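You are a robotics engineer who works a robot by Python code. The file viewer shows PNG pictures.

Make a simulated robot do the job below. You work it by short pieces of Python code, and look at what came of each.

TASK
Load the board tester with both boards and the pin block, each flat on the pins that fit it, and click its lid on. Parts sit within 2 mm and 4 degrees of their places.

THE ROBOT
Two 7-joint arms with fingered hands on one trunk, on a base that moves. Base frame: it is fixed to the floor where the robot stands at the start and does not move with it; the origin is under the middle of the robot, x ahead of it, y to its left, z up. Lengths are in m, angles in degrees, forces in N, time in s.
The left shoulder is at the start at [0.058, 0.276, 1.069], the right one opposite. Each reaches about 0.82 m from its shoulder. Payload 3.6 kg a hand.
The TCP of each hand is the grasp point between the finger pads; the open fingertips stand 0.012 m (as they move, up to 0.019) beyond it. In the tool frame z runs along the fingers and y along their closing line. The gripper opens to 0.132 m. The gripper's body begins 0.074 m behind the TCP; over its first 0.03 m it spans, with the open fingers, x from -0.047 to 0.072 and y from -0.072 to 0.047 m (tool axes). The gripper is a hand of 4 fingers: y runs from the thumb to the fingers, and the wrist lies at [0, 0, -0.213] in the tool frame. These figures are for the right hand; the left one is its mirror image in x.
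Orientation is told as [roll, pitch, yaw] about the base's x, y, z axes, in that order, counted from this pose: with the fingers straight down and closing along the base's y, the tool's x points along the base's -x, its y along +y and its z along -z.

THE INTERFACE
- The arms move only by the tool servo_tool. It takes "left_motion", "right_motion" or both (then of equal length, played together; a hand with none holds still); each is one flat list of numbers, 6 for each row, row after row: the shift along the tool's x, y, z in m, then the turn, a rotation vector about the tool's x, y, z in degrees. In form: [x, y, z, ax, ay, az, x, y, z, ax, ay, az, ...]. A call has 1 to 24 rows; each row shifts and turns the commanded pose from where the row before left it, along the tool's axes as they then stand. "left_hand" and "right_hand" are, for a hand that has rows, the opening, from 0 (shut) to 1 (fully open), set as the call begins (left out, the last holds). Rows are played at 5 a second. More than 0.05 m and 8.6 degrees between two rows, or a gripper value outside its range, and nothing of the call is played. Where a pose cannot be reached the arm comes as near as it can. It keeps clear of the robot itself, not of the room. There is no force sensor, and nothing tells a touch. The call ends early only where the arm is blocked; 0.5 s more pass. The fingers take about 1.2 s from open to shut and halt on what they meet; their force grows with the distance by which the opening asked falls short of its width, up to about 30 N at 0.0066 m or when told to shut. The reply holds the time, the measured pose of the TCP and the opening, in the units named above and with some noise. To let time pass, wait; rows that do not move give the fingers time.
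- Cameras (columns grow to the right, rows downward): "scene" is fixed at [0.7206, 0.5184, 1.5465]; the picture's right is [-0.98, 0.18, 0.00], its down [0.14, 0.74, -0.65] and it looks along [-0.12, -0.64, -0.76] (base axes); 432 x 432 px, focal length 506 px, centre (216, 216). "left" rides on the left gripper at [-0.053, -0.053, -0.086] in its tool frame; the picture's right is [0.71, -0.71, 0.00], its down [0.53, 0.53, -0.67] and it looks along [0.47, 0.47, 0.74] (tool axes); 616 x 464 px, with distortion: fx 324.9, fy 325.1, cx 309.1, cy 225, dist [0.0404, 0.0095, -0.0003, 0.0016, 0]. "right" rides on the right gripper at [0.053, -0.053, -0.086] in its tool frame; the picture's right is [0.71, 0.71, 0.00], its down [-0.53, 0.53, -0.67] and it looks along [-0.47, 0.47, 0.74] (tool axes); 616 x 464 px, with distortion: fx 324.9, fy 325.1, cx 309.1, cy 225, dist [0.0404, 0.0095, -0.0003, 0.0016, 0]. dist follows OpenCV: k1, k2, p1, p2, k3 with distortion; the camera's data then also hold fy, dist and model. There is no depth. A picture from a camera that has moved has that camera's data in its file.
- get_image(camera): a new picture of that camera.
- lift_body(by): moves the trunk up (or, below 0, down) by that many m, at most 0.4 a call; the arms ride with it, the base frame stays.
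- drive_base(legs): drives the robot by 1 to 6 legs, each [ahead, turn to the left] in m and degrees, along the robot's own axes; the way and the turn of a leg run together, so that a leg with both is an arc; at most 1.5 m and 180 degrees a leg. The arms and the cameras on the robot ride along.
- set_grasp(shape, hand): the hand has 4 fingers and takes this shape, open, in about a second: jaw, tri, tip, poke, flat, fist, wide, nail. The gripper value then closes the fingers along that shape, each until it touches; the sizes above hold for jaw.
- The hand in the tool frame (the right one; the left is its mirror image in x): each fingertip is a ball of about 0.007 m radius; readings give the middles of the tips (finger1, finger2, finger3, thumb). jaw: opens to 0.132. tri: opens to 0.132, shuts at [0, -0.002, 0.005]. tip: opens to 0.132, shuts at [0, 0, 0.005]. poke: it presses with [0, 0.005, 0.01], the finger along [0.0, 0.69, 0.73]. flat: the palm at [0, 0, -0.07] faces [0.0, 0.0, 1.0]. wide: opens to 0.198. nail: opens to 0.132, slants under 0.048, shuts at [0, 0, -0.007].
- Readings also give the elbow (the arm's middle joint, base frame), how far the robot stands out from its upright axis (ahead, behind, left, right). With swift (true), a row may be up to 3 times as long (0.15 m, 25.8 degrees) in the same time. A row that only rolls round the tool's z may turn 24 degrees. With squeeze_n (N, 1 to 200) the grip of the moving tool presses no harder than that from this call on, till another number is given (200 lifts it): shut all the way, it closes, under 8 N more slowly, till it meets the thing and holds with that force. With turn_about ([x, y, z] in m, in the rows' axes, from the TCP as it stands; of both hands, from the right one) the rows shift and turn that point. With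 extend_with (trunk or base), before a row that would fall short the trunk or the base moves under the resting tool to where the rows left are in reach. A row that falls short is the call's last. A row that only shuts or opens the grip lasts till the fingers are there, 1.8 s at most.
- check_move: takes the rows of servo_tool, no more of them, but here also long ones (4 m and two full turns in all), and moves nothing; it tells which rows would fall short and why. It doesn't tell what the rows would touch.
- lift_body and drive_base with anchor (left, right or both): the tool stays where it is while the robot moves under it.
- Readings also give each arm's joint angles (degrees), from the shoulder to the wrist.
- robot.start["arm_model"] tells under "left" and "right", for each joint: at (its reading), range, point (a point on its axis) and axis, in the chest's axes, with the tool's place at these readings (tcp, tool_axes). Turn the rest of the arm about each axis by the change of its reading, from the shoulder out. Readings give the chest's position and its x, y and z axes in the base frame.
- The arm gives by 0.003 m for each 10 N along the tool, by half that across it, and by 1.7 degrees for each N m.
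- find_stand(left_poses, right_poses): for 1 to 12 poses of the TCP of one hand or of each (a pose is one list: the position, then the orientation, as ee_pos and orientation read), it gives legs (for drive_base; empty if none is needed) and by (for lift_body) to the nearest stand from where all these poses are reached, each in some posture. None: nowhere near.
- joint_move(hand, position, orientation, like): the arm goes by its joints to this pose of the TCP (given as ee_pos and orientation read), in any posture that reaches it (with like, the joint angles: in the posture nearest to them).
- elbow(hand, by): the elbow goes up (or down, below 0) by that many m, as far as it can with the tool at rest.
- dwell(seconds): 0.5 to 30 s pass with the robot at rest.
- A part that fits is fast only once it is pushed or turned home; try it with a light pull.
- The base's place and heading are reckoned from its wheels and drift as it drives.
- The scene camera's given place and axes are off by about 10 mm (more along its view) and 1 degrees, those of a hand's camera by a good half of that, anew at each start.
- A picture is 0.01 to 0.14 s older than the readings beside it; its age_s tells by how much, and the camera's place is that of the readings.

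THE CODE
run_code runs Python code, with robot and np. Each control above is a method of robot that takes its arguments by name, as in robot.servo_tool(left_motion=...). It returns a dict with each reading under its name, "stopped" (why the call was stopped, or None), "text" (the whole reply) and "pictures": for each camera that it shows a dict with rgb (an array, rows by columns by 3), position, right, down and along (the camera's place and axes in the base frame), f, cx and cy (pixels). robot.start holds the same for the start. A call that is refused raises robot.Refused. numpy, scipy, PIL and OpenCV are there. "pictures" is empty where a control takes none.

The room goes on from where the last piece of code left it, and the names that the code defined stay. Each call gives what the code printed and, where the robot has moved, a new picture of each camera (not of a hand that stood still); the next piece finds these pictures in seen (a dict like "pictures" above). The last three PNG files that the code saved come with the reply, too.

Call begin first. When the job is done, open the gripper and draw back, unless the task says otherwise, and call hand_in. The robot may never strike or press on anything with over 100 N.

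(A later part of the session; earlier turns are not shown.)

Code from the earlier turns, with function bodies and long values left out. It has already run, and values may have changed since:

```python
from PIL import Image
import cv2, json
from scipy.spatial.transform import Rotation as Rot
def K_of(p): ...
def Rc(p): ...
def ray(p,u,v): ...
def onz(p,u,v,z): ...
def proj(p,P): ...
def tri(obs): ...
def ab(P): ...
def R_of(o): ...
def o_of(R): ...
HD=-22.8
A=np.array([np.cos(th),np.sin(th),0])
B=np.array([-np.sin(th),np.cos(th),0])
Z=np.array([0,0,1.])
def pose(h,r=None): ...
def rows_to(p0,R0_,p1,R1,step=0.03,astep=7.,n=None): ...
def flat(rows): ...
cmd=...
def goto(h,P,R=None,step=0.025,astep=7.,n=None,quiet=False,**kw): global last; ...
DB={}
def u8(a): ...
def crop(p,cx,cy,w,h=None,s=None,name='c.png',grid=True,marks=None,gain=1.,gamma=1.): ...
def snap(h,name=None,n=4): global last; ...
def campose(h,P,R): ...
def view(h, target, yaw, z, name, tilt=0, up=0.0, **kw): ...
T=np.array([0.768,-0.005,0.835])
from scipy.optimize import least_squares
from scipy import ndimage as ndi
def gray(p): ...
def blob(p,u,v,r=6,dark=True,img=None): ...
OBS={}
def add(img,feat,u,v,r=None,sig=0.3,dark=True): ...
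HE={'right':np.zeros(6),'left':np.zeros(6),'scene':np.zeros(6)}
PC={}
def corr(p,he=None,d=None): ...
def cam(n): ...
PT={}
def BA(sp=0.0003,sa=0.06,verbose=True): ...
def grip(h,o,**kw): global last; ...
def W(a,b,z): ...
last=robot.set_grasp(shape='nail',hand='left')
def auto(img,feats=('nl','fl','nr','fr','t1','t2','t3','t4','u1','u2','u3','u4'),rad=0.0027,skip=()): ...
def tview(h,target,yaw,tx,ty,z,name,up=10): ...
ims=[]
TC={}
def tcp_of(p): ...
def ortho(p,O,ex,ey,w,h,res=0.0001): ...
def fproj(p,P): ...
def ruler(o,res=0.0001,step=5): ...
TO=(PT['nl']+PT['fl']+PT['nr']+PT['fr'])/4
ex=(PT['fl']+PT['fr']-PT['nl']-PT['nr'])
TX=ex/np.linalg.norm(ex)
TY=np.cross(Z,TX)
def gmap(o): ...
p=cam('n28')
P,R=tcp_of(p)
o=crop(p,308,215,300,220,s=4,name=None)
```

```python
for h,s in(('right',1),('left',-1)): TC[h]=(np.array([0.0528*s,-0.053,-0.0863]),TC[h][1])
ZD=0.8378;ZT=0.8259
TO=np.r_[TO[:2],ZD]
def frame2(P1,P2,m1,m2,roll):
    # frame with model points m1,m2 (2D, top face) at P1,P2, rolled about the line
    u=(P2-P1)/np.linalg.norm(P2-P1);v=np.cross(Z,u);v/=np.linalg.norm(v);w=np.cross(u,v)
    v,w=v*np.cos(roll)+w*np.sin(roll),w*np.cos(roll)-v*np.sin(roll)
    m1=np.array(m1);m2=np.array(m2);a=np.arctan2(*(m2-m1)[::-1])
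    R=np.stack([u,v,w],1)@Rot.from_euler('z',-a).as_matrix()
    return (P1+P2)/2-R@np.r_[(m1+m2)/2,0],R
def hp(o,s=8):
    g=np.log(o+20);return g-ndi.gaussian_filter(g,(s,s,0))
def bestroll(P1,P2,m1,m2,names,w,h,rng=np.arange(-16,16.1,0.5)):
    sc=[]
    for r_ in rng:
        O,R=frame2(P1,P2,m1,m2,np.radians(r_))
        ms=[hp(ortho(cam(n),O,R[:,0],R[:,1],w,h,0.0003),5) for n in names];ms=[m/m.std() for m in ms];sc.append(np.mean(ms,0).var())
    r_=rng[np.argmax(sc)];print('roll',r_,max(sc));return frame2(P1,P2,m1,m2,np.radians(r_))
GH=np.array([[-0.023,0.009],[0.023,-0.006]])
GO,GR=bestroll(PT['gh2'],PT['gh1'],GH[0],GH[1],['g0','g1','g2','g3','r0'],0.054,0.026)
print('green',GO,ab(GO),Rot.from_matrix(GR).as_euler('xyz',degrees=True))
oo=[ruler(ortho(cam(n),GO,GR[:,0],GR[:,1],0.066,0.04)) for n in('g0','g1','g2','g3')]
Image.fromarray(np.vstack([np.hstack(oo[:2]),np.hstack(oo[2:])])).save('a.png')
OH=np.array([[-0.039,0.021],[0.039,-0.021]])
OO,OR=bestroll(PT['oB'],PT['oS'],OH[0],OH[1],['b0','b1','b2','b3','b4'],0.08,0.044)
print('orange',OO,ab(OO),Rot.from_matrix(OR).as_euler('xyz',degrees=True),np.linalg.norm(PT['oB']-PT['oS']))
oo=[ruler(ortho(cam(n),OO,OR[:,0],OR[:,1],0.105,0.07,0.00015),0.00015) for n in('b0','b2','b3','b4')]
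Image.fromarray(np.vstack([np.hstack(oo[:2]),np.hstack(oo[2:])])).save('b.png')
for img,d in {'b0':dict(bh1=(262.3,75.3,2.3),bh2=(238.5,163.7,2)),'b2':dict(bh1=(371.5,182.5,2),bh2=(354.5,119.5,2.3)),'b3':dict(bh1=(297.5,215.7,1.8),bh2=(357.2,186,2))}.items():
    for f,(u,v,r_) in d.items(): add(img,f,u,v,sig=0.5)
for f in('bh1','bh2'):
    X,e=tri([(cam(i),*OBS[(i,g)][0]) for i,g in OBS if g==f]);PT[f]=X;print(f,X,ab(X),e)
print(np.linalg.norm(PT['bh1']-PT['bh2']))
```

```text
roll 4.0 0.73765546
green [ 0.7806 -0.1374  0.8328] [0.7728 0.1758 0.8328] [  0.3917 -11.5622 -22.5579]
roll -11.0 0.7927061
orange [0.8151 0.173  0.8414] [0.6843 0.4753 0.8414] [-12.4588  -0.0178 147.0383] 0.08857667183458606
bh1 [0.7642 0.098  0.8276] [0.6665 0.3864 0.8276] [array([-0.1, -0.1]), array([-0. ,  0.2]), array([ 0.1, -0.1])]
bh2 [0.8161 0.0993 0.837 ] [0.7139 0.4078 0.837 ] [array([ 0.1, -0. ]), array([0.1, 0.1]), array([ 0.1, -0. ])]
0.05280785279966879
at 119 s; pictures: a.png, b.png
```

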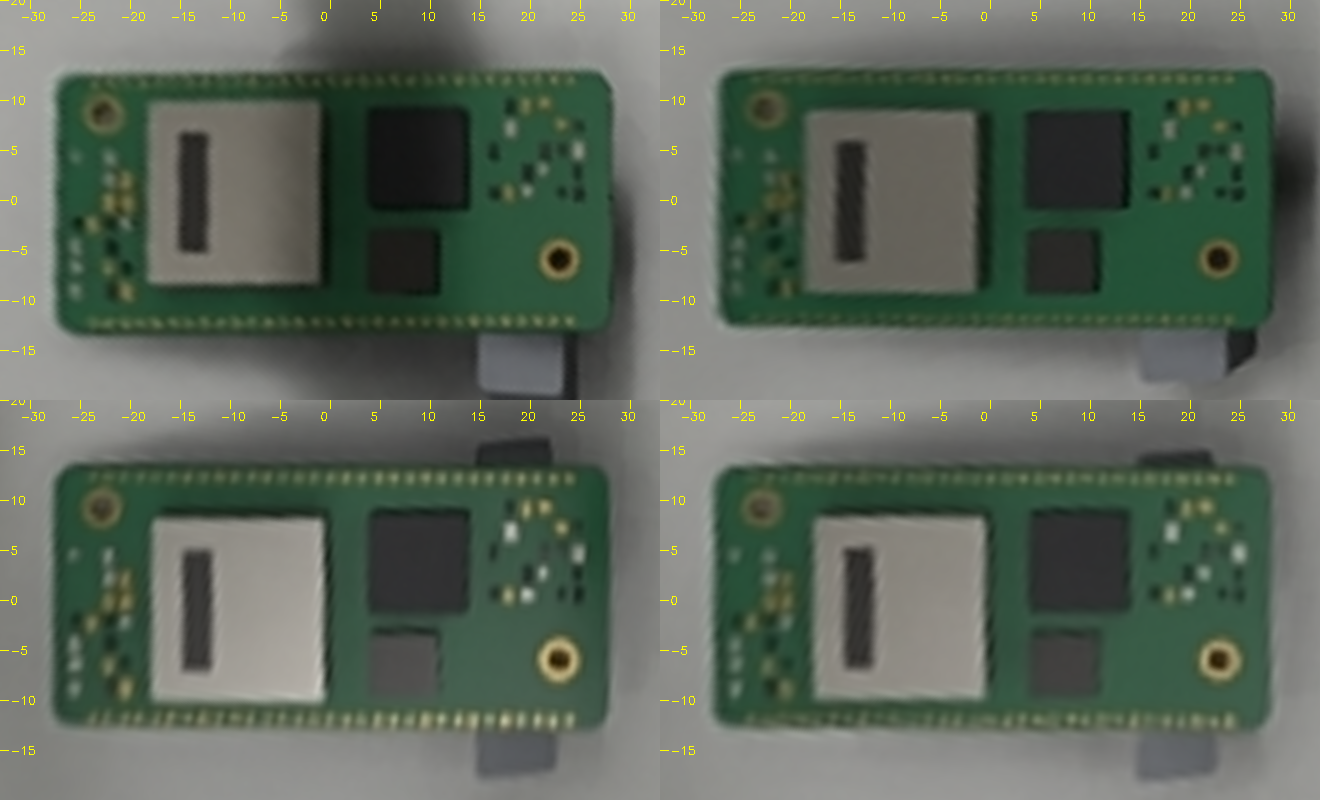

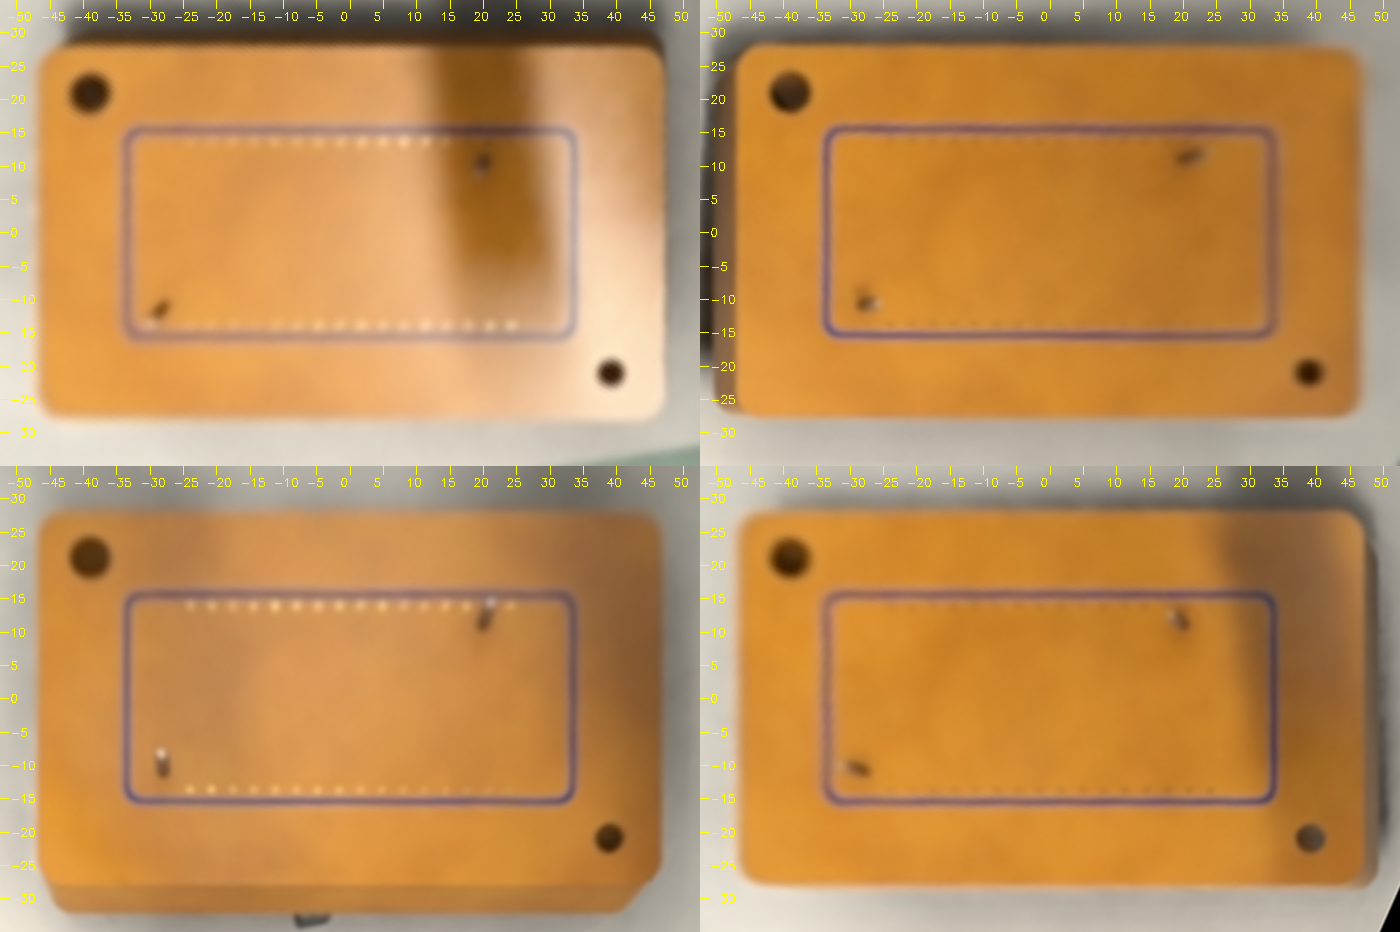

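```python
def where(h):
    p=dict(robot.get_image(camera=h)['pictures'][h]);p['hand']=h
    return tcp_of(corr(p))
OFF={'left':np.zeros(3),'right':np.zeros(3)}   # visual minus reported
def servo(h,P,R=None,it=3,tol=0.00025,atol=0.12,show=True,**kw):
    P=np.array(P,float)
    for k in range(it+1):
        p,Rm=where(h);p=p+OFF[h]
        if R is None: R=Rm
        e=P-p;ea=Rot.from_matrix(R@Rm.T)
        if (np.linalg.norm(e)<tol and np.degrees(ea.magnitude())<atol) or k==it: break
        goto(h,cmd[h][0]+e,ea.as_matrix()@cmd[h][1],quiet=True,**kw)
        if last['stopped']: break
        robot.dwell(seconds=0.5)
    if show: print(h,'servo res mm',np.round(e*1000,2),'deg',np.round(np.degrees(ea.as_rotvec()),2),'it',k)
def fitpose(img,extra=(),sp=0.0006,sa=0.08):
    fs=[f for i,f in OBS if i==img and f in PT]
    X=np.array([PT[f] for f in fs]);UV=np.array([OBS[(img,f)][0] for f in fs]);SG=np.array([OBS[(img,f)][1] for f in fs])[:,None]
    if not len(fs): print('no features');return
    def res(d): return np.r_[((fproj(corr(DB[img],None,d),X)-UV)/SG).ravel(),d/np.r_[[sp]*3,[np.radians(sa)]*3]]
    s=least_squares(res,np.zeros(6),x_scale=0.001,loss='soft_l1',f_scale=2.);PC[img]=s.x
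    print(img,'pose corr',np.round(s.x[:3]*1000,2),np.round(np.degrees(s.x[3:]),2),'res',np.round(np.abs(s.fun[:-6]).max()*0.3,2),fs)
def look(h,name,n=3,skip=()):
    snap(h,name,n);PC.pop(name,None)
    for k in [k for k in OBS if k[0]==name]: del OBS[k]
    import io,contextlib
    with contextlib.redirect_stdout(io.StringIO()): auto(name,skip=skip)
    fitpose(name);return cam(name)
def Rw(yaw): return R_of([0,0,yaw])
oo=ortho(cam('g3'),W(0.72,0.13,0.8339),A,B,0.22,0.19,0.0002)
Image.fromarray(ruler(oo,0.0002,10)).save('a.png')
goto('right',[GO[0],GO[1],0.93],Rw(HD+90),quiet=True)
goto('right',[GO[0],GO[1],0.90],Rw(-22.56+180),quiet=True)
servo('right',[GO[0],GO[1],0.865],Rw(-22.56+180))
p=look('right','gp0');print(tcp_of(p)[0])
crop(p,308,200,400,300,s=3,name='b.png',marks=fproj(p,[GO+GR@np.r_[m,0] for m in GH]))
```

```text
right servo res mm [-1.11 -0.6   0.  ] deg [-0.06  0.14  0.  ] it 3
gp0 pose corr [-0.92 -0.04  0.26] [-0.01  0.01 -0.05] res 1.03 ['fr', 't2', 't4']
[ 0.7807 -0.1369  0.8652]
at 129 s; pictures: scene, right, a.png, b.png
```

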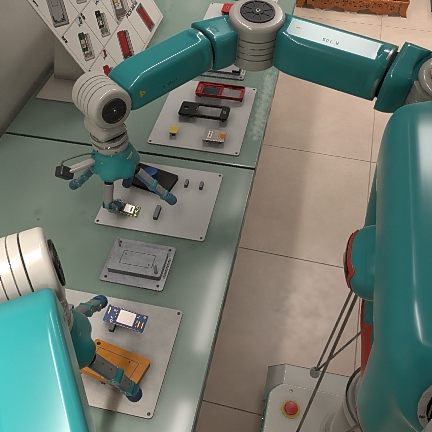

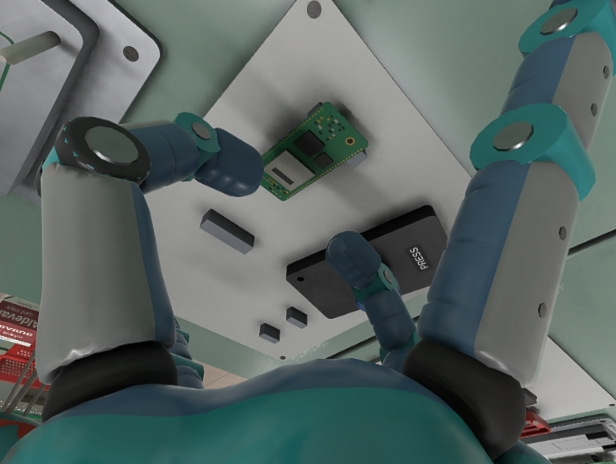

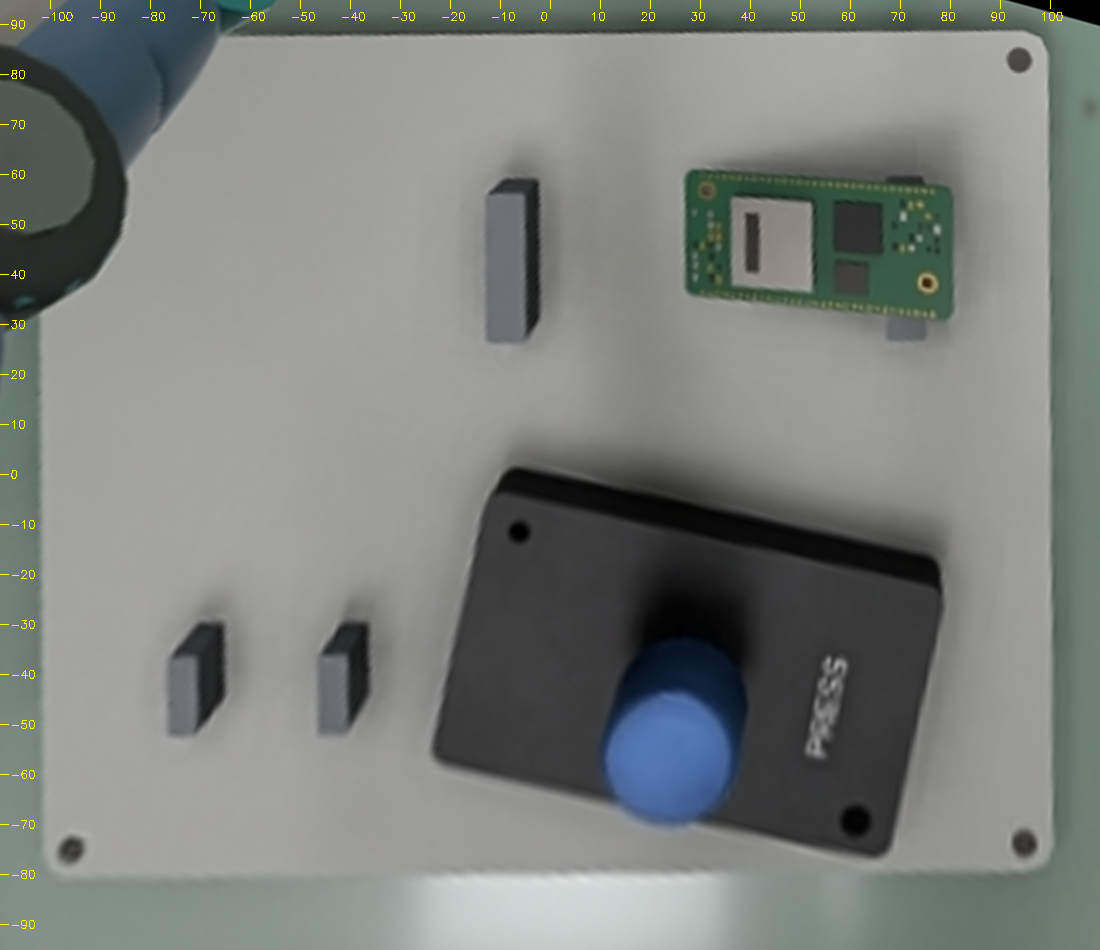

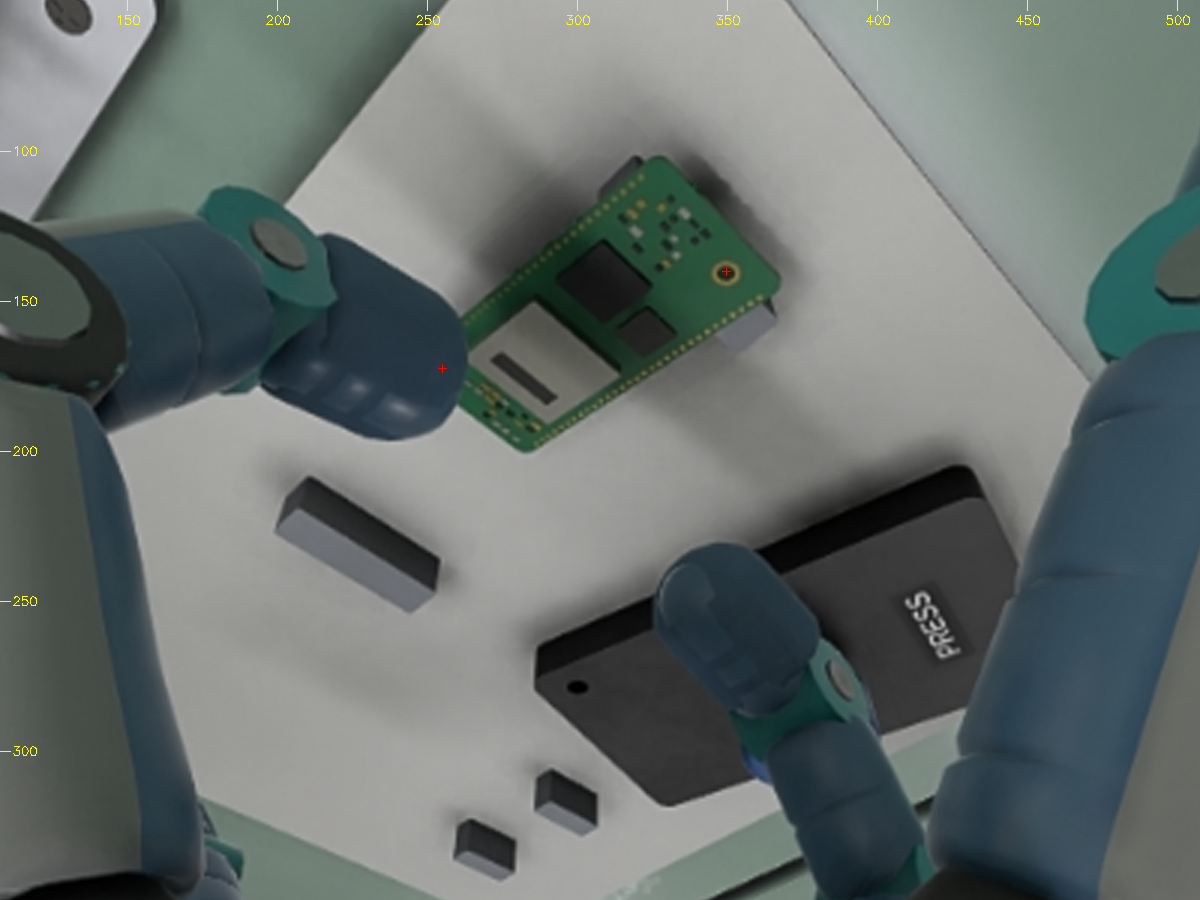

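```python
def quick(h):
    p=dict(robot.get_image(camera=h)['pictures'][h]);p['hand']=h;p['rgb']=p['rgb'].astype(np.float32);return p
c0=cmd['right'][0].copy();p0=cam('gp0');uv0=None
for d in [(0,0,0),(.5,0,0),(1,0,0),(1.5,0,0),(1,0,0),(.5,0,0),(0,0,0),(0,.5,0),(0,1,0),(0,.5,0),(0,0,0),(0,0,-1),(0,0,-2),(0,0,0)]:
    goto('right',c0+np.array(d)/1000,quiet=True);robot.dwell(seconds=0.5)
    q=quick('right');uv=blob(q,349.5,140.5,2.8)[0]
    X=onz(p0,*uv,PT['gh1'][2]-d[2]/1000)
    if uv0 is None: uv0=X;w0=where('right')[0]
    print(d,'seen',np.round((uv0-X)[:2]*1000,2),'reported',np.round((where('right')[0]-w0)*1000,2),'chest',last['chest position'])
```

```text
(0, 0, 0) seen [0. 0.] reported [0. 0. 0.] chest [0.3297, 0.1947, 1.0434]
(0.5, 0, 0) seen [ 1.04 -0.05] reported [ 0.33 -0.14 -1.36] chest [0.3298, 0.1947, 1.0434]
(1, 0, 0) seen [ 1.68 -0.48] reported [ 0.56 -1.43  1.05] chest [0.3298, 0.1947, 1.0434]
(1.5, 0, 0) seen [ 1.69 -0.49] reported [ 0.56 -1.53  0.96] chest [0.3297, 0.1947, 1.0434]
(1, 0, 0) seen [ 1.67 -0.55] reported [ 0.56 -1.53  0.96] chest [0.3297, 0.1947, 1.0434]
(0.5, 0, 0) seen [ 0.73 -0.41] reported [-0.13 -1.29  0.81] chest [0.3297, 0.1946, 1.0434]
(0, 0, 0) seen [0.58 0.38] reported [-0.51  0.86  0.25] chest [0.3297, 0.1947, 1.0434]
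(0, 0.5, 0) seen [0.59 0.31] reported [-0.52  0.77  0.27] chest [0.3297, 0.1947, 1.0434]
(0, 1, 0) seen [0.9  1.43] reported [-1.22  1.13 -1.49] chest [0.3297, 0.1947, 1.0434]
(0, 0.5, 0) seen [0.87 1.38] reported [-1.21  1.13 -1.39] chest [0.3297, 0.1947, 1.0434]
(0, 0, 0) seen [0.3  0.06] reported [-0.77 -0.51 -0.97] chest [0.3297, 0.1946, 1.0434]
(0, 0, -1) seen [-0.02 -0.19] reported [ 0.73 -0.51 -1.31] chest [0.3297, 0.1947, 1.0434]
(0, 0, -2) seen [-0.52 -1.29] reported [ 1.46  0.59 -2.87] chest [0.3298, 0.1947, 1.0433]
(0, 0, 0) seen [0.61 0.03] reported [-0.06  0.34 -0.97] chest [0.3297, 0.1947, 1.0434]
at 142 s; pictures: scene
```

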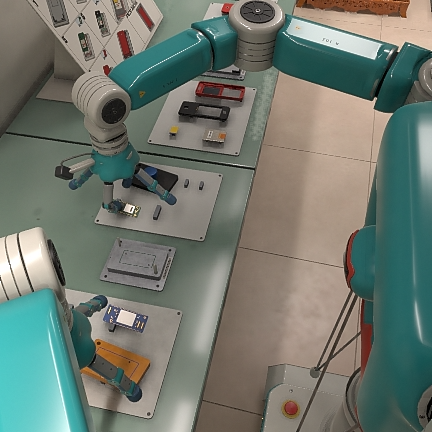

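```python
BA(sp=0.0006,sa=0.08,verbose=False)
TO2=(PT['nl']+PT['fl']+PT['nr']+PT['fr'])/4;print(TO2,TO,[ (f,PT[f]) for f in ('pn','pf','Pn','Pf','gh1','gh2')])
goto('right',c0+[-0.0003,0,-0.022],step=0.01)
p=look('right','gp1');P,R=tcp_of(p);print(P,P-cmd['right'][0],o_of(R))
crop(p,308,200,400,300,s=3,name='b.png',marks=fproj(p,[GO+GR@np.r_[m,0] for m in GH]))
```

```text
HE left [ 1.4157 -1.183  -7.0394] [0.292  0.4894 0.5652]
HE right [ 2.7189  5.7229 -7.097 ] [-0.1248  0.5448  0.136 ]
[ 0.766  -0.0113  0.8259] [ 0.766  -0.0113  0.8378] [('pn', array([0.7481, 0.0057, 0.8423])), ('pf', array([ 0.7849, -0.0256,  0.8424])), ('Pn', array([0.7381, 0.0227, 0.8614])), ('Pf', array([ 0.7941, -0.0455,  0.8614])), ('gh1', array([ 0.7991, -0.1516,  0.8373])), ('gh2', array([ 0.7633, -0.1205,  0.8282]))]
right at [ 0.7786 -0.1365  0.8422] err mm [-3.4  1.3  1. ] deg [ 0.29 -0.27 -0.26] gap 0.0361 j [93.2, 36.8, -80.3, 71.3, -83.7, 84.6, -37.1]
gp1 pose corr [ 0.15 -0.97  0.18] [-0.02 -0.    0.03] res 0.24 ['nr', 'fr', 't4']
[ 0.7806 -0.1367  0.8431] [-0.0014  0.0011  0.0019] [ -0.0191   0.0446 157.443 ]
at 144 s; pictures: scene, right, b.png
```

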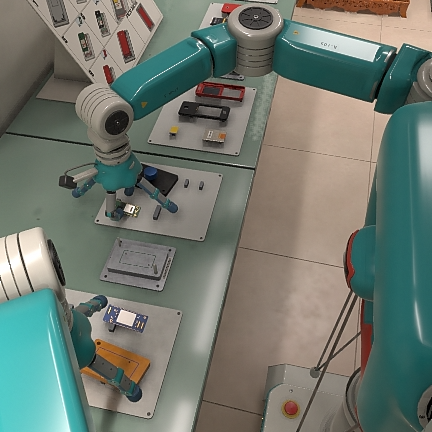

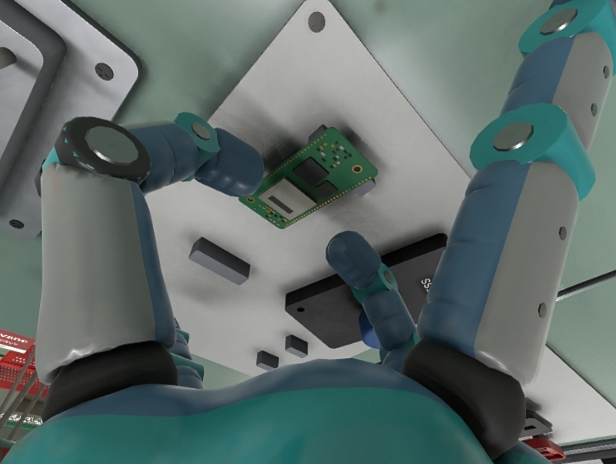

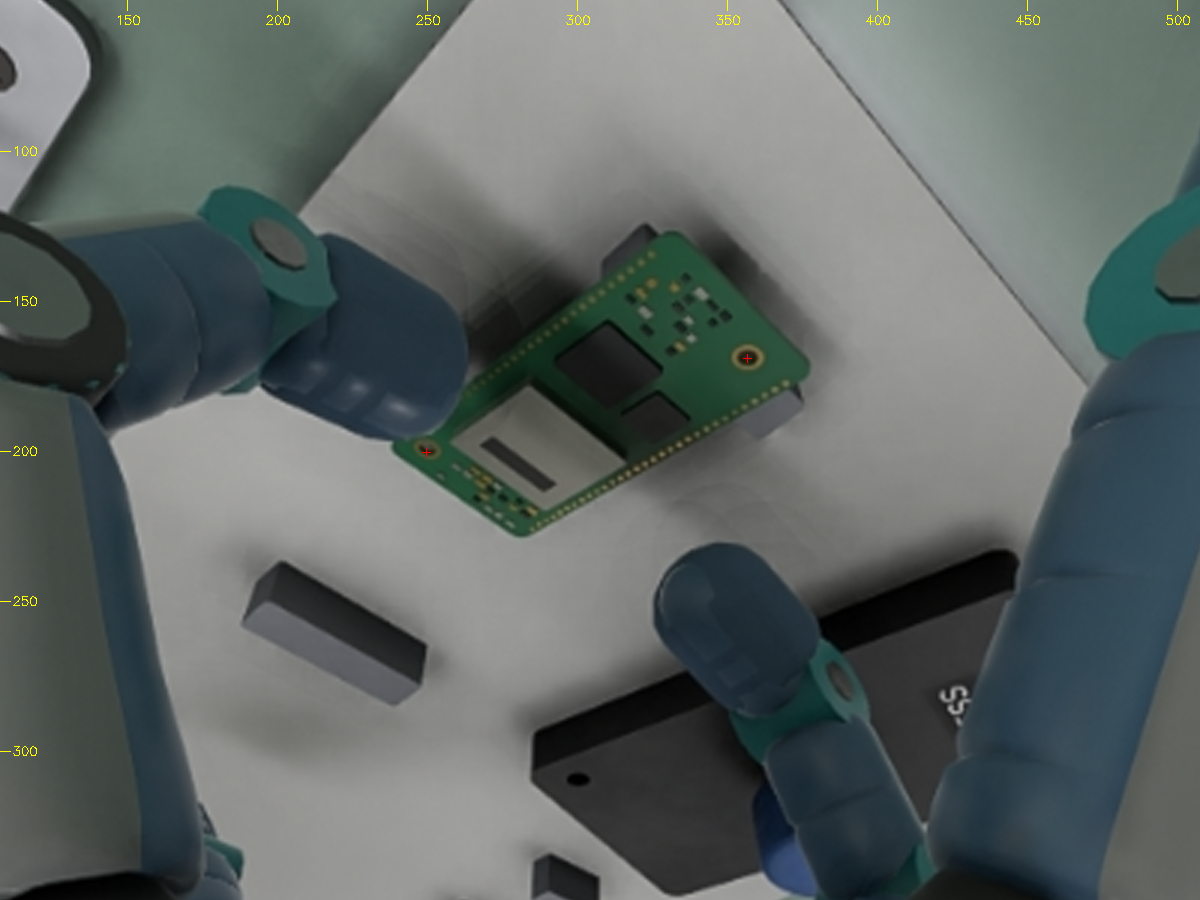

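```python
goto('right',cmd['right'][0]+[0,-0.0005,-0.0152],step=0.005)
p=look('right','gp2');P,R=tcp_of(p);print(P,P-cmd['right'][0],o_of(R),p['tips'])
o1=crop(p,308,200,240,180,s=4,name=None,marks=fproj(p,[GO+GR@np.r_[m,0] for m in GH]))
grip('right',0.0,squeeze_n=5)
p=look('right','gp3');P,R=tcp_of(p);print(P,P-cmd['right'][0],o_of(R),p['tips'],last['right_finger_gap'])
o2=crop(p,308,200,240,180,s=4,name=None,marks=fproj(p,[GO+GR@np.r_[m,0] for m in GH]))
Image.fromarray(np.vstack([o1,o2])).save('a.png')
```

```text
right at [ 0.7788 -0.1374  0.827 ] err mm [-3.2  0.9  1. ] deg [ 0.29 -0.27 -0.36] gap 0.0361 j [91.9, 36.2, -80.9, 70.9, -84.7, 83.3, -37.2]
gp2 pose corr [ 0.27 -0.77  0.31] [-0.01  0.    0.05] res 0.14 ['fr', 't4']
[ 0.781  -0.1372  0.8275] [-0.001   0.0011  0.0015] [ -0.0785  -0.0576 157.4384] [[ 0.0927 -0.0002 -0.0064]
 [ 0.      0.0256 -0.0064]
 [-0.0956 -0.0004 -0.0084]
 [-0.0003 -0.0248 -0.0059]]
gap 0.0206 [[0.0848, -0.0004, -0.0003], [0.0, 0.0157, -0.0065], [-0.0874, 0.0003, -0.0031], [0.0, -0.0183, -0.0075]] None
gp3 pose corr [ 0.44  0.24 -0.2 ] [ 0.02 -0.01  0.07] res 0.21 ['fr', 't4']
[ 0.7816 -0.1372  0.8286] [-0.0004  0.0011  0.0026] [ -0.0787  -0.0634 157.4266] [[ 0.0831  0.0004  0.0007]
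 [ 0.      0.0157 -0.0065]
 [-0.0856 -0.0003 -0.0014]
 [ 0.0004 -0.0172 -0.0075]] 0.0201
at 150 s; pictures: scene, right, a.png
```

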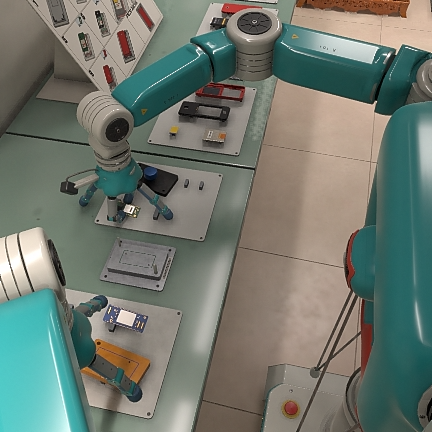

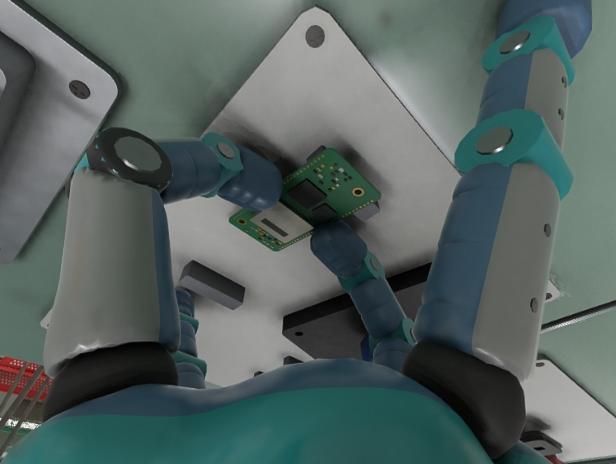

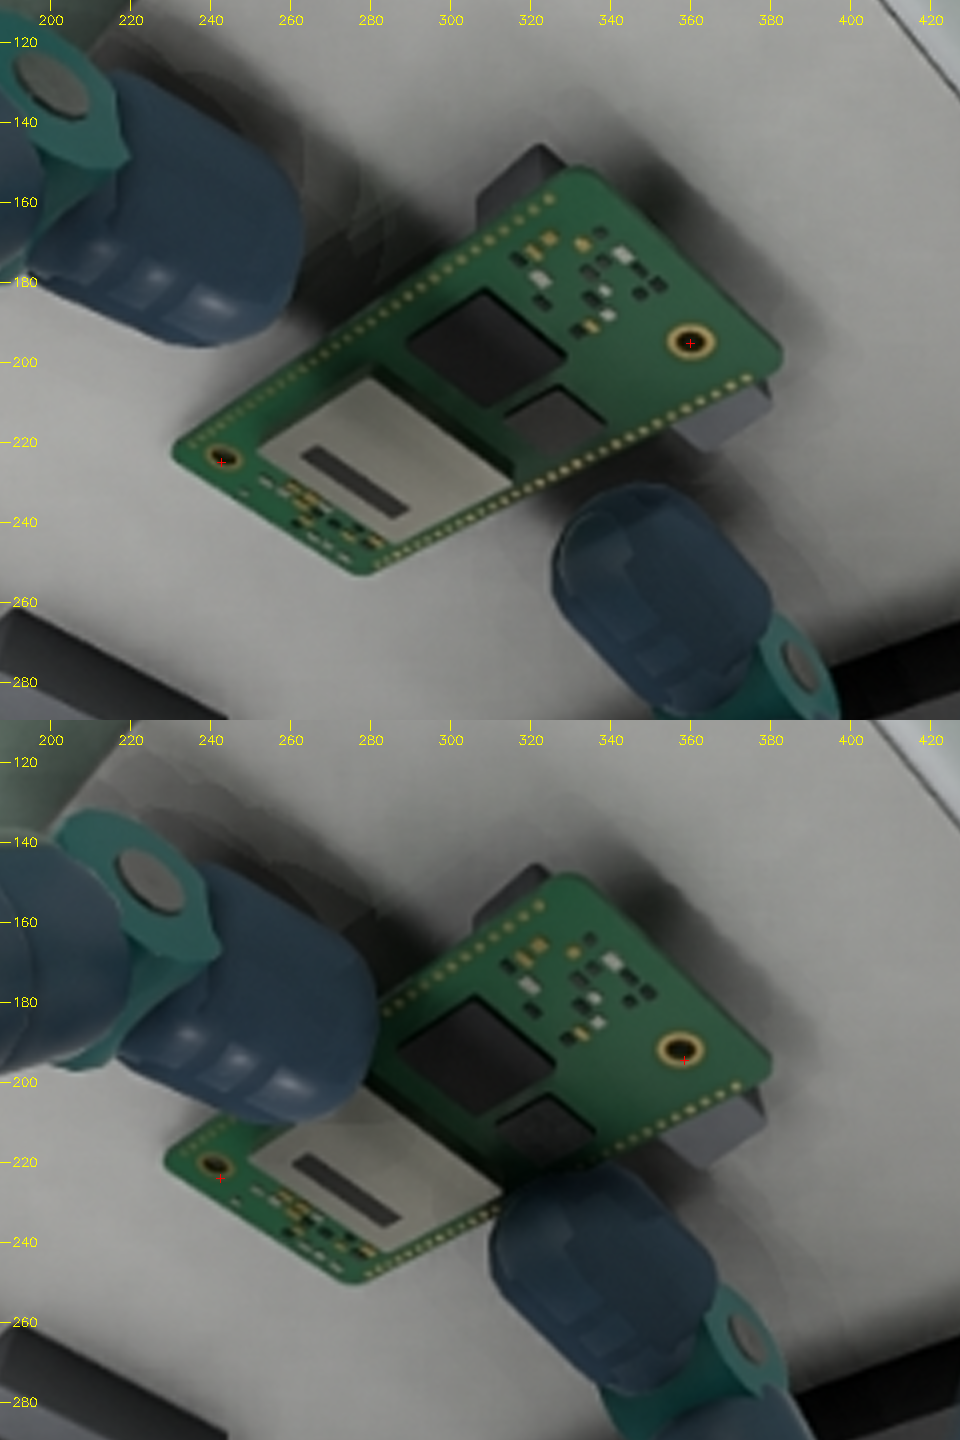

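```python
goto('right',cmd['right'][0]+[0,0,0.007],step=0.004)
p=look('right','gp4');P,R=tcp_of(p);print(P,P-cmd['right'][0],o_of(R),p['tips'],last['right_finger_gap'])
o2=crop(p,308,200,240,180,s=4,name='a.png',marks=fproj(p,[GO+GR@np.r_[m,0] for m in GH]))
```

```text
right at [ 0.781  -0.1373  0.8337] err mm [-1.   1.   0.7] deg [ 0.23 -0.14 -0.36] gap 0.0186 j [92.4, 36.3, -80.6, 70.7, -84.2, 83.9, -37.4]
gp4 pose corr [-0.49  0.39 -0.11] [0.02 0.02 0.09] res 0.25 ['fr', 't4']
[ 0.7818 -0.1374  0.8344] [-0.0002  0.0009  0.0014] [ -0.0226   0.0854 157.413 ] [[ 0.0797  0.0001  0.0027]
 [-0.0006  0.0144 -0.008 ]
 [-0.0793 -0.0002  0.002 ]
 [ 0.0004 -0.0162 -0.0068]] 0.0183
at 152 s; pictures: scene, right, a.png
```

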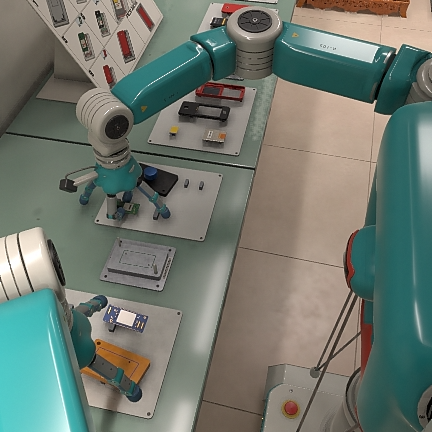

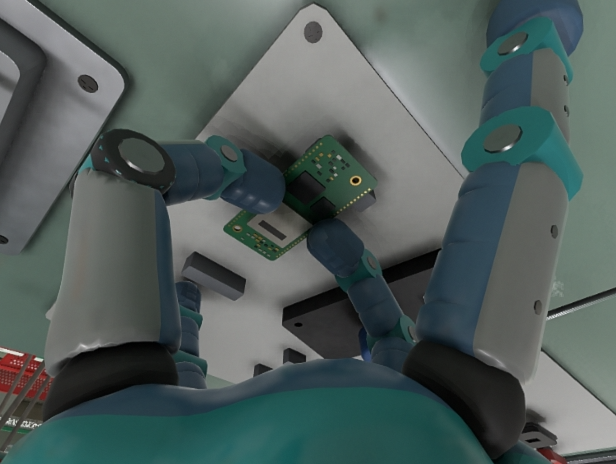

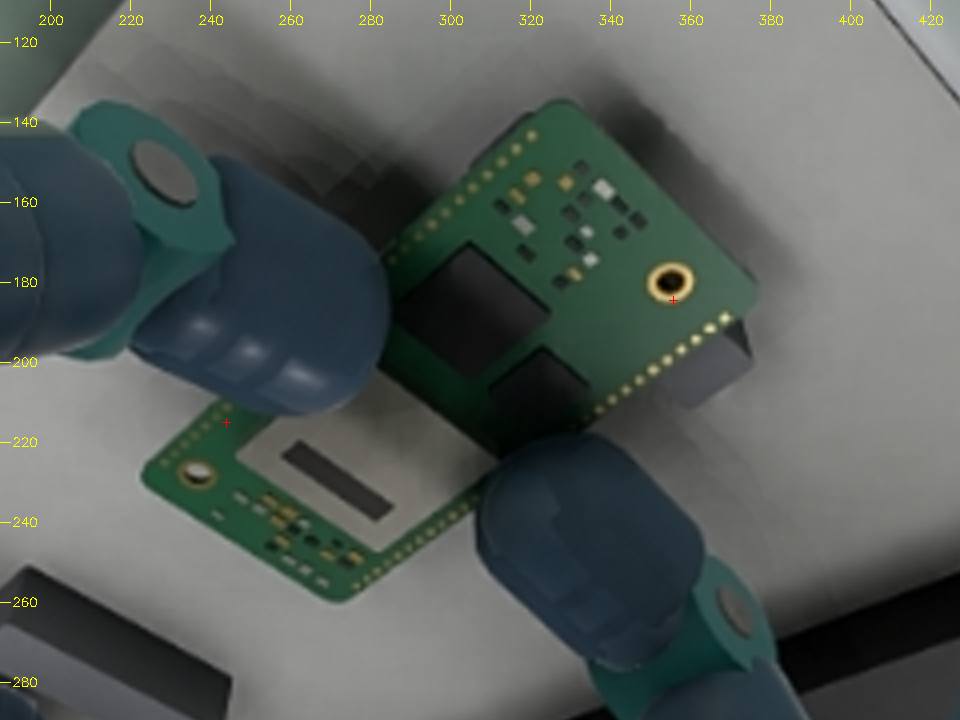

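```python
RES=0.0001
def mk_template(views,O,R,w,h):
    return np.mean([ortho(v,O,R[:,0],R[:,1],w,h,RES) for v in views],0)
def feat(o):
    g=np.log(np.maximum(o,0)+15);return (g-ndi.gaussian_filter(g,(12,12,0))).astype(np.float32)
def match(model,p,O,R,search=0.0012,thr=0.7):
    T=model['F'];H,Wd=T.shape[:2]
    o=feat(ortho(p,O,R[:,0],R[:,1],Wd*RES+1e-9,H*RES+1e-9,RES));out=[];s=int(search/RES)
    for (x,y,hw,hh) in model['patches']:
        cx=int(round(Wd/2+x/1000/RES));cy=int(round(H/2-y/1000/RES));a=int(hw/1000/RES);b=int(hh/1000/RES)
        if cx-a-s<0 or cy-b-s<0 or cx+a+s>Wd or cy+b+s>H: continue
        t=T[cy-b:cy+b,cx-a:cx+a];im=o[cy-b-s:cy+b+s,cx-a-s:cx+a+s]
        m=cv2.matchTemplate(im,t,cv2.TM_CCOEFF_NORMED);j,i=np.unravel_index(m.argmax(),m.shape)
        if m[j,i]<thr or i in(0,2*s) or j in(0,2*s): continue
        dx=i-s+0.5*(m[j,i-1]-m[j,i+1])/(m[j,i-1]-2*m[j,i]+m[j,i+1]);dy=j-s+0.5*(m[j-1,i]-m[j+1,i])/(m[j-1,i]-2*m[j,i]+m[j+1,i])
        X=np.array([x/1000,y/1000,0]);uv=fproj(p,O+R@(X+[dx*RES,-dy*RES,0]))[0];out.append((X,uv,m[j,i]))
    return out
def pnp(obs,O,R,prior=None):
    # obs: list of (cam, X(n,3), uv(n,2))
    def un(d): return O+d[:3],Rot.from_rotvec(d[3:]).as_matrix()@R
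    def res(d):
        O2,R2=un(d);r_=[(fproj(p,O2+X@R2.T)-uv).ravel()/0.2 for p,X,uv in obs]
        r_.append(d/np.r_[[0.02]*3,[0.5]*3])
        if prior: r_.append(prior(O2,R2))
        return np.concatenate(r_)
    s=least_squares(res,np.zeros(6),x_scale=[.001]*3+[.02]*3,loss='soft_l1',f_scale=1.5)
    n=sum(2*len(X) for p,X,uv in obs)
    return (*un(s.x),np.sqrt(np.mean(s.fun[:n]**2))*0.2,np.sqrt(np.diag(np.linalg.inv(s.jac.T@s.jac))))
def track(model,ps,O,R,it=3,thr=0.7,prior=None,show=True,search=0.0012):
    ps=ps if isinstance(ps,list) else [ps]
    for k in range(it):
        obs=[]
        for p in ps:
            m=match(model,p,O,R,search if k==0 else 0.0006,thr)
            if m: obs.append((p,np.array([a[0] for a in m]),np.array([a[1] for a in m])))
        if sum(len(o[1]) for o in obs)<3: print('track lost');return O,R
        O,R,rms,sd=pnp(obs,O,R,prior)
    if show: print('n',[len(o[1]) for o in obs],'rms',round(rms,2),'sd mm',np.round(sd[:3]*1000,2),'deg',np.round(np.degrees(sd[3:]),2))
    return O,R
def eul(R): return Rot.from_matrix(R).as_euler('xyz',degrees=True)
GP=[(-23,9,2.6,2.6),(23,-6,2.8,2.8),(18.5,8,2.2,2.2),(23.5,7,2.2,2.6),(21.5,3.5,2.2,2.2),(17.5,2,2,3),(23.5,1.5,2.2,2.2),(-23.5,3,2.6,2.6),(-23,-2,2.6,2.4),(-23.3,-7.5,2.8,2.6),
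    (22.5,10.6,3,1.5),(22.5,-10.6,3,1.5),(-22,-10.6,3,1.5),(16,10.9,2.4,1.1),(15,-10.9,2.4,1.1)]
GM=dict(patches=GP);GM['T']=mk_template([cam(n) for n in('g0','g1','g2')],GO,GR,0.0660001,0.0360001);GM['F']=feat(GM['T'])
for n in('g0','g1','g2','g3','gp1','gp2','gp3'):
    O,R=track(GM,cam(n),GO,GR);print(n,(O-GO)*1000,eul(R))
p=cam('gp4')
O,R,rms,sd=pnp([(p,np.array([[-.023,.009,0],[.023,-.006,0],[.0248,.0048,0],[-.024,-.0117,0],[.024,.0117,0],[.024,-.0117,0]]),np.array([[237,228],[355,180],[338.5,157],[277,256],[320.5,143],[369,189]]))],GO,GR);print(O,eul(R),rms)
O,R=track(GM,p,O,R);print(O,eul(R))
Pt,Rt=tcp_of(p);print('in tool',Rt.T@(O-Pt)*1000,eul(Rt.T@R))
Image.fromarray(np.vstack([ruler(GM['T']),ruler(ortho(p,O,R[:,0],R[:,1],0.0660001,0.0360001))])).resize((1320,1440)).save('a.png')
```

```text
n [15] rms 0.09 sd mm [0.05 0.22 0.46] deg [0.4  0.32 0.16]
g0 [ 0.064  -0.5476  0.9622] [  0.5626 -12.2169 -22.6498]
n [15] rms 0.07 sd mm [0.25 0.04 0.54] deg [0.35 0.29 0.09]
g1 [ 0.2436 -0.0212  0.3908] [  0.6025 -12.0096 -22.6041]
n [15] rms 0.07 sd mm [0.1  0.19 0.39] deg [0.41 0.37 0.2 ]
g2 [0.1061 0.2876 0.4027] [  1.5313 -11.6056 -22.7936]
n [15] rms 0.07 sd mm [0.13 0.25 0.69] deg [0.56 0.57 0.25]
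g3 [0.1555 0.2625 0.5331] [  1.3495 -11.559  -22.8351]
n [15] rms 0.12 sd mm [0.16 0.07 0.25] deg [0.24 0.18 0.1 ]
gp1 [0.3664 0.1443 0.4866] [  0.655  -12.0986 -22.572 ]
n [14] rms 0.19 sd mm [0.15 0.07 0.2 ] deg [0.24 0.17 0.1 ]
gp2 [0.3024 0.0812 0.2261] [  0.6322 -11.9903 -22.5682]
n [15] rms 0.18 sd mm [0.15 0.06 0.2 ] deg [0.23 0.15 0.1 ]
gp3 [1.1532 1.047  0.4977] [  0.6402 -12.0061 -22.7731]
[ 0.7829 -0.1356  0.8392] [ -1.9582  -1.2777 -21.6505] 0.43638868272256837
n [14] rms 0.17 sd mm [0.15 0.07 0.23] deg [0.31 0.24 0.1 ]
[ 0.7824 -0.1356  0.8389] [ -0.0774   0.1489 -22.6158]
in tool [-0.143  -1.903  -4.4641] [179.8999  -0.2343   0.0289]
at 152 s; pictures: a.png
```

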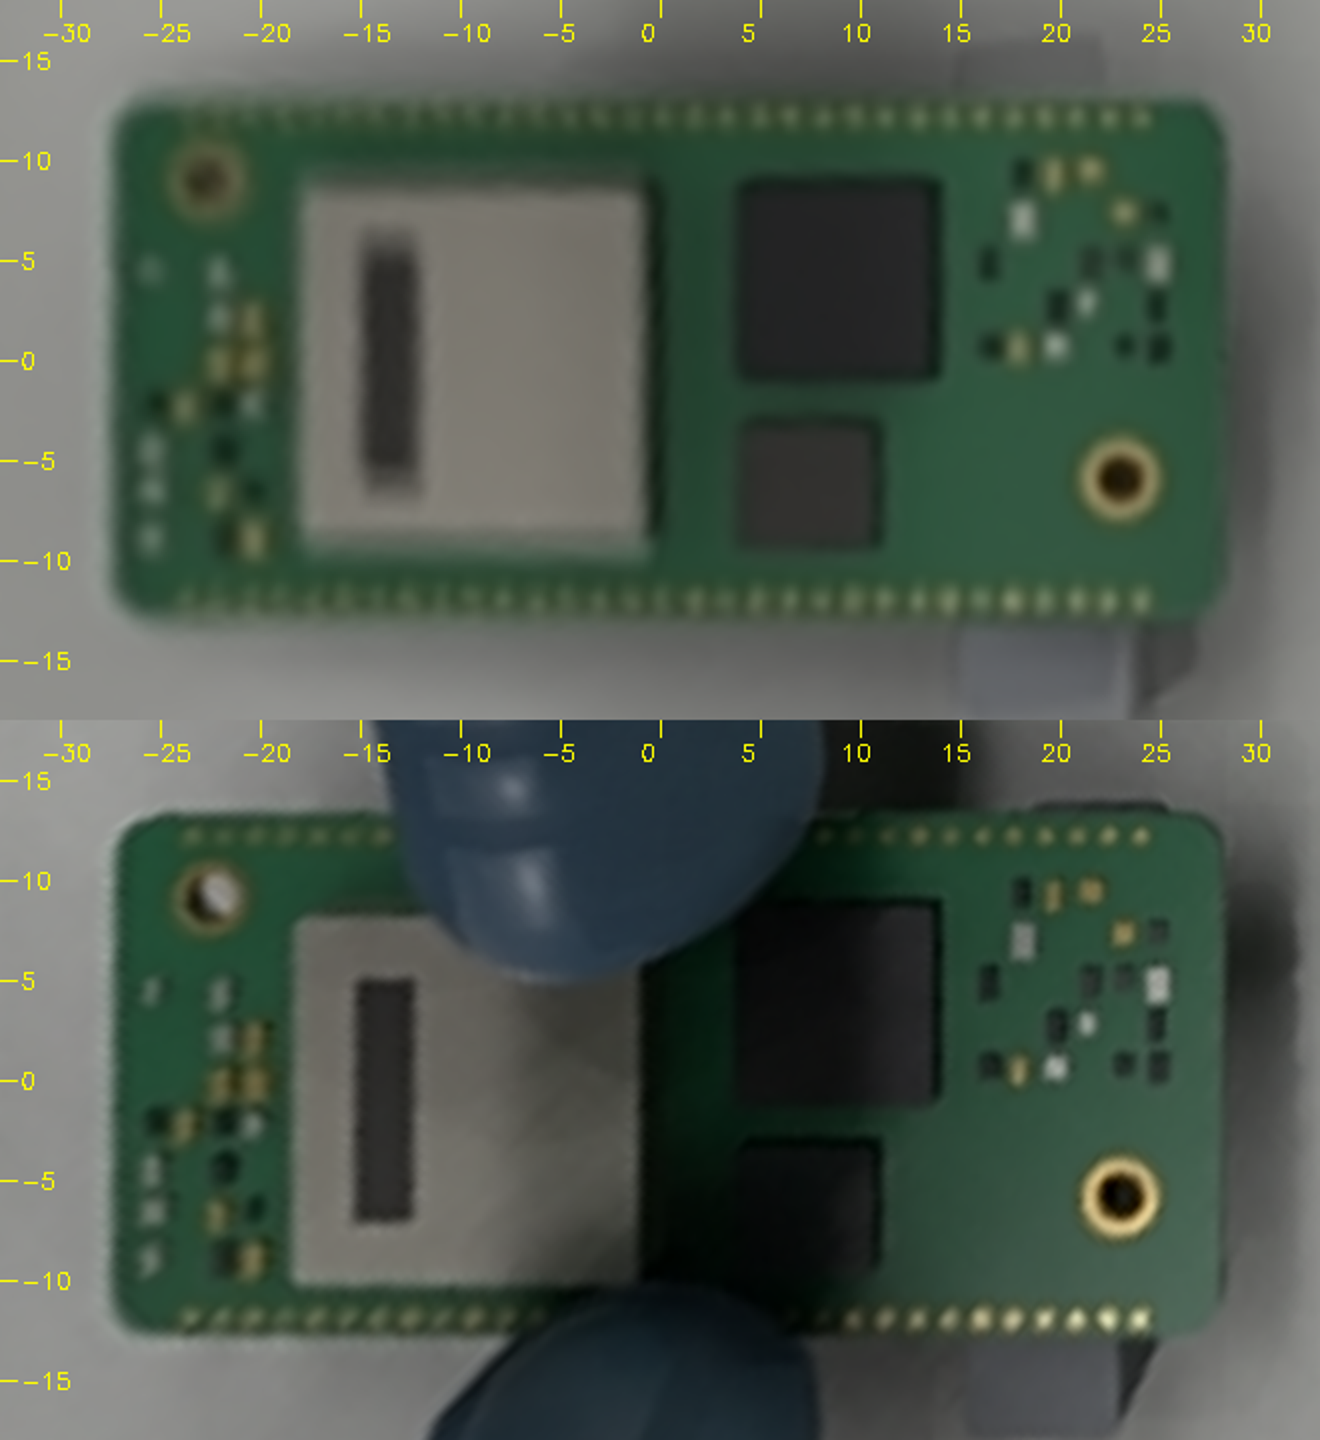

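```python
goto('right',cmd['right'][0]+[0,0,0.055],step=0.008)
def ringfit(o,x,y,r1=1.25,r2=2.0):
    # centre of a gold ring in an ortho picture (mm), from its outer edge
    H,Wd=o.shape[:2];g=o[...,0]-0.6*o[...,1]*0+0;g=np.log(o[...,0]+15)
    c=np.array([x,y],float)
    for it in range(4):
        pts=[]
        for t in np.linspace(0,2*np.pi,36,endpoint=False):
            rr=np.arange(1.5,2.9,0.02);xs=c[0]+rr*np.cos(t);ys=c[1]+rr*np.sin(t)
            v=ndi.map_coordinates(g,[H/2-0.5-ys*0.001/RES,Wd/2-0.5+xs*0.001/RES],order=1);d=ndi.gaussian_filter1d(v,5,order=1);k=d.argmin()
            if 2<k<len(rr)-3: pts.append((xs[k],ys[k]))
        pts=np.array(pts);s=least_squares(lambda q:np.hypot(*(pts-q[:2]).T)-q[2],np.r_[c,2.1],loss='soft_l1',f_scale=0.05);c=s.x[:2]
    return s.x
def refine(model,views,O,R,holes,w,h):
    tr={}
    for p in views:
        for X,uv,sc in match(model,p,O,R,0.0008,0.7): tr.setdefault(tuple(np.round(X[:2]*1000,2)),[]).append((p,*uv))
    P3={}
    for k,ob in tr.items():
        if len(ob)>=3: X,e=tri(ob);P3[k]=R.T@(X-O)
    Hs=[]
    for m in holes:
        ob=[]
        for p in views:
            c=ringfit(ortho(p,O,R[:,0],R[:,1],w,h,RES),*(m*1000));ob.append((p,*fproj(p,O+R@np.r_[c[:2]/1000,0])[0]))
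        X,e=tri(ob);Hs.append(R.T@(X-O));print('hole',Hs[-1]*1000,np.abs(e).max(),c[2])
    return P3,np.array(Hs)
views=[cam(n) for n in('g0','g1','g2','g3','gp1','gp2','r0')]
P3,Hs=refine(GM,views,GO,GR,GH,0.0660001,0.0360001)
for k,v in P3.items(): print(k,np.round(v*1000-np.r_[k,0],2))
print(np.linalg.norm(Hs[0]-Hs[1])*1000,np.hypot(46,15))
```

```text
right at [ 0.7802 -0.1374  0.8905] err mm [-1.8  0.9  2.5] deg [ 0.06 -0.29 -0.36] gap 0.0183 j [97.0, 37.8, -78.4, 70.3, -81.3, 89.0, -37.8]
hole [-23.0931   8.8828  -0.8248] 0.1 2.116010901248161
hole [23.0122 -5.9906 -0.1283] 0.1 2.03244220863242
(np.float64(-23.0), np.float64(9.0)) [-0.35  0.02 -0.55]
(np.float64(23.0), np.float64(-6.0)) [-0.01 -0.03 -0.07]
(np.float64(18.5), np.float64(8.0)) [ 0.07 -0.01  0.13]
(np.float64(23.5), np.float64(7.0)) [0.06 0.   0.15]
(np.float64(21.5), np.float64(3.5)) [ 0.05 -0.01  0.05]
(np.float64(17.5), np.float64(2.0)) [ 0.01 -0.02 -0.04]
(np.float64(23.5), np.float64(1.5)) [ 0.04 -0.01  0.02]
(np.float64(-23.5), np.float64(3.0)) [-0.18 -0.05 -0.32]
(np.float64(-23.0), np.float64(-2.0)) [-0.25 -0.05 -0.44]
(np.float64(-23.3), np.float64(-7.5)) [-0.23 -0.09 -0.41]
(np.float64(22.5), np.float64(10.6)) [ 0.06 -0.03  0.15]
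(np.float64(22.5), np.float64(-10.6)) [-0.05 -0.14 -0.2 ]
(np.float64(-22.0), np.float64(-10.6)) [-0.22  0.04 -0.38]
(np.float64(16.0), np.float64(10.9)) [-0.05 -0.03 -0.17]
(np.float64(15.0), np.float64(-10.9)) [-0.06 -0.18 -0.27]
48.449910845466626 48.38388161361178
at 154 s; pictures: scene, right
```

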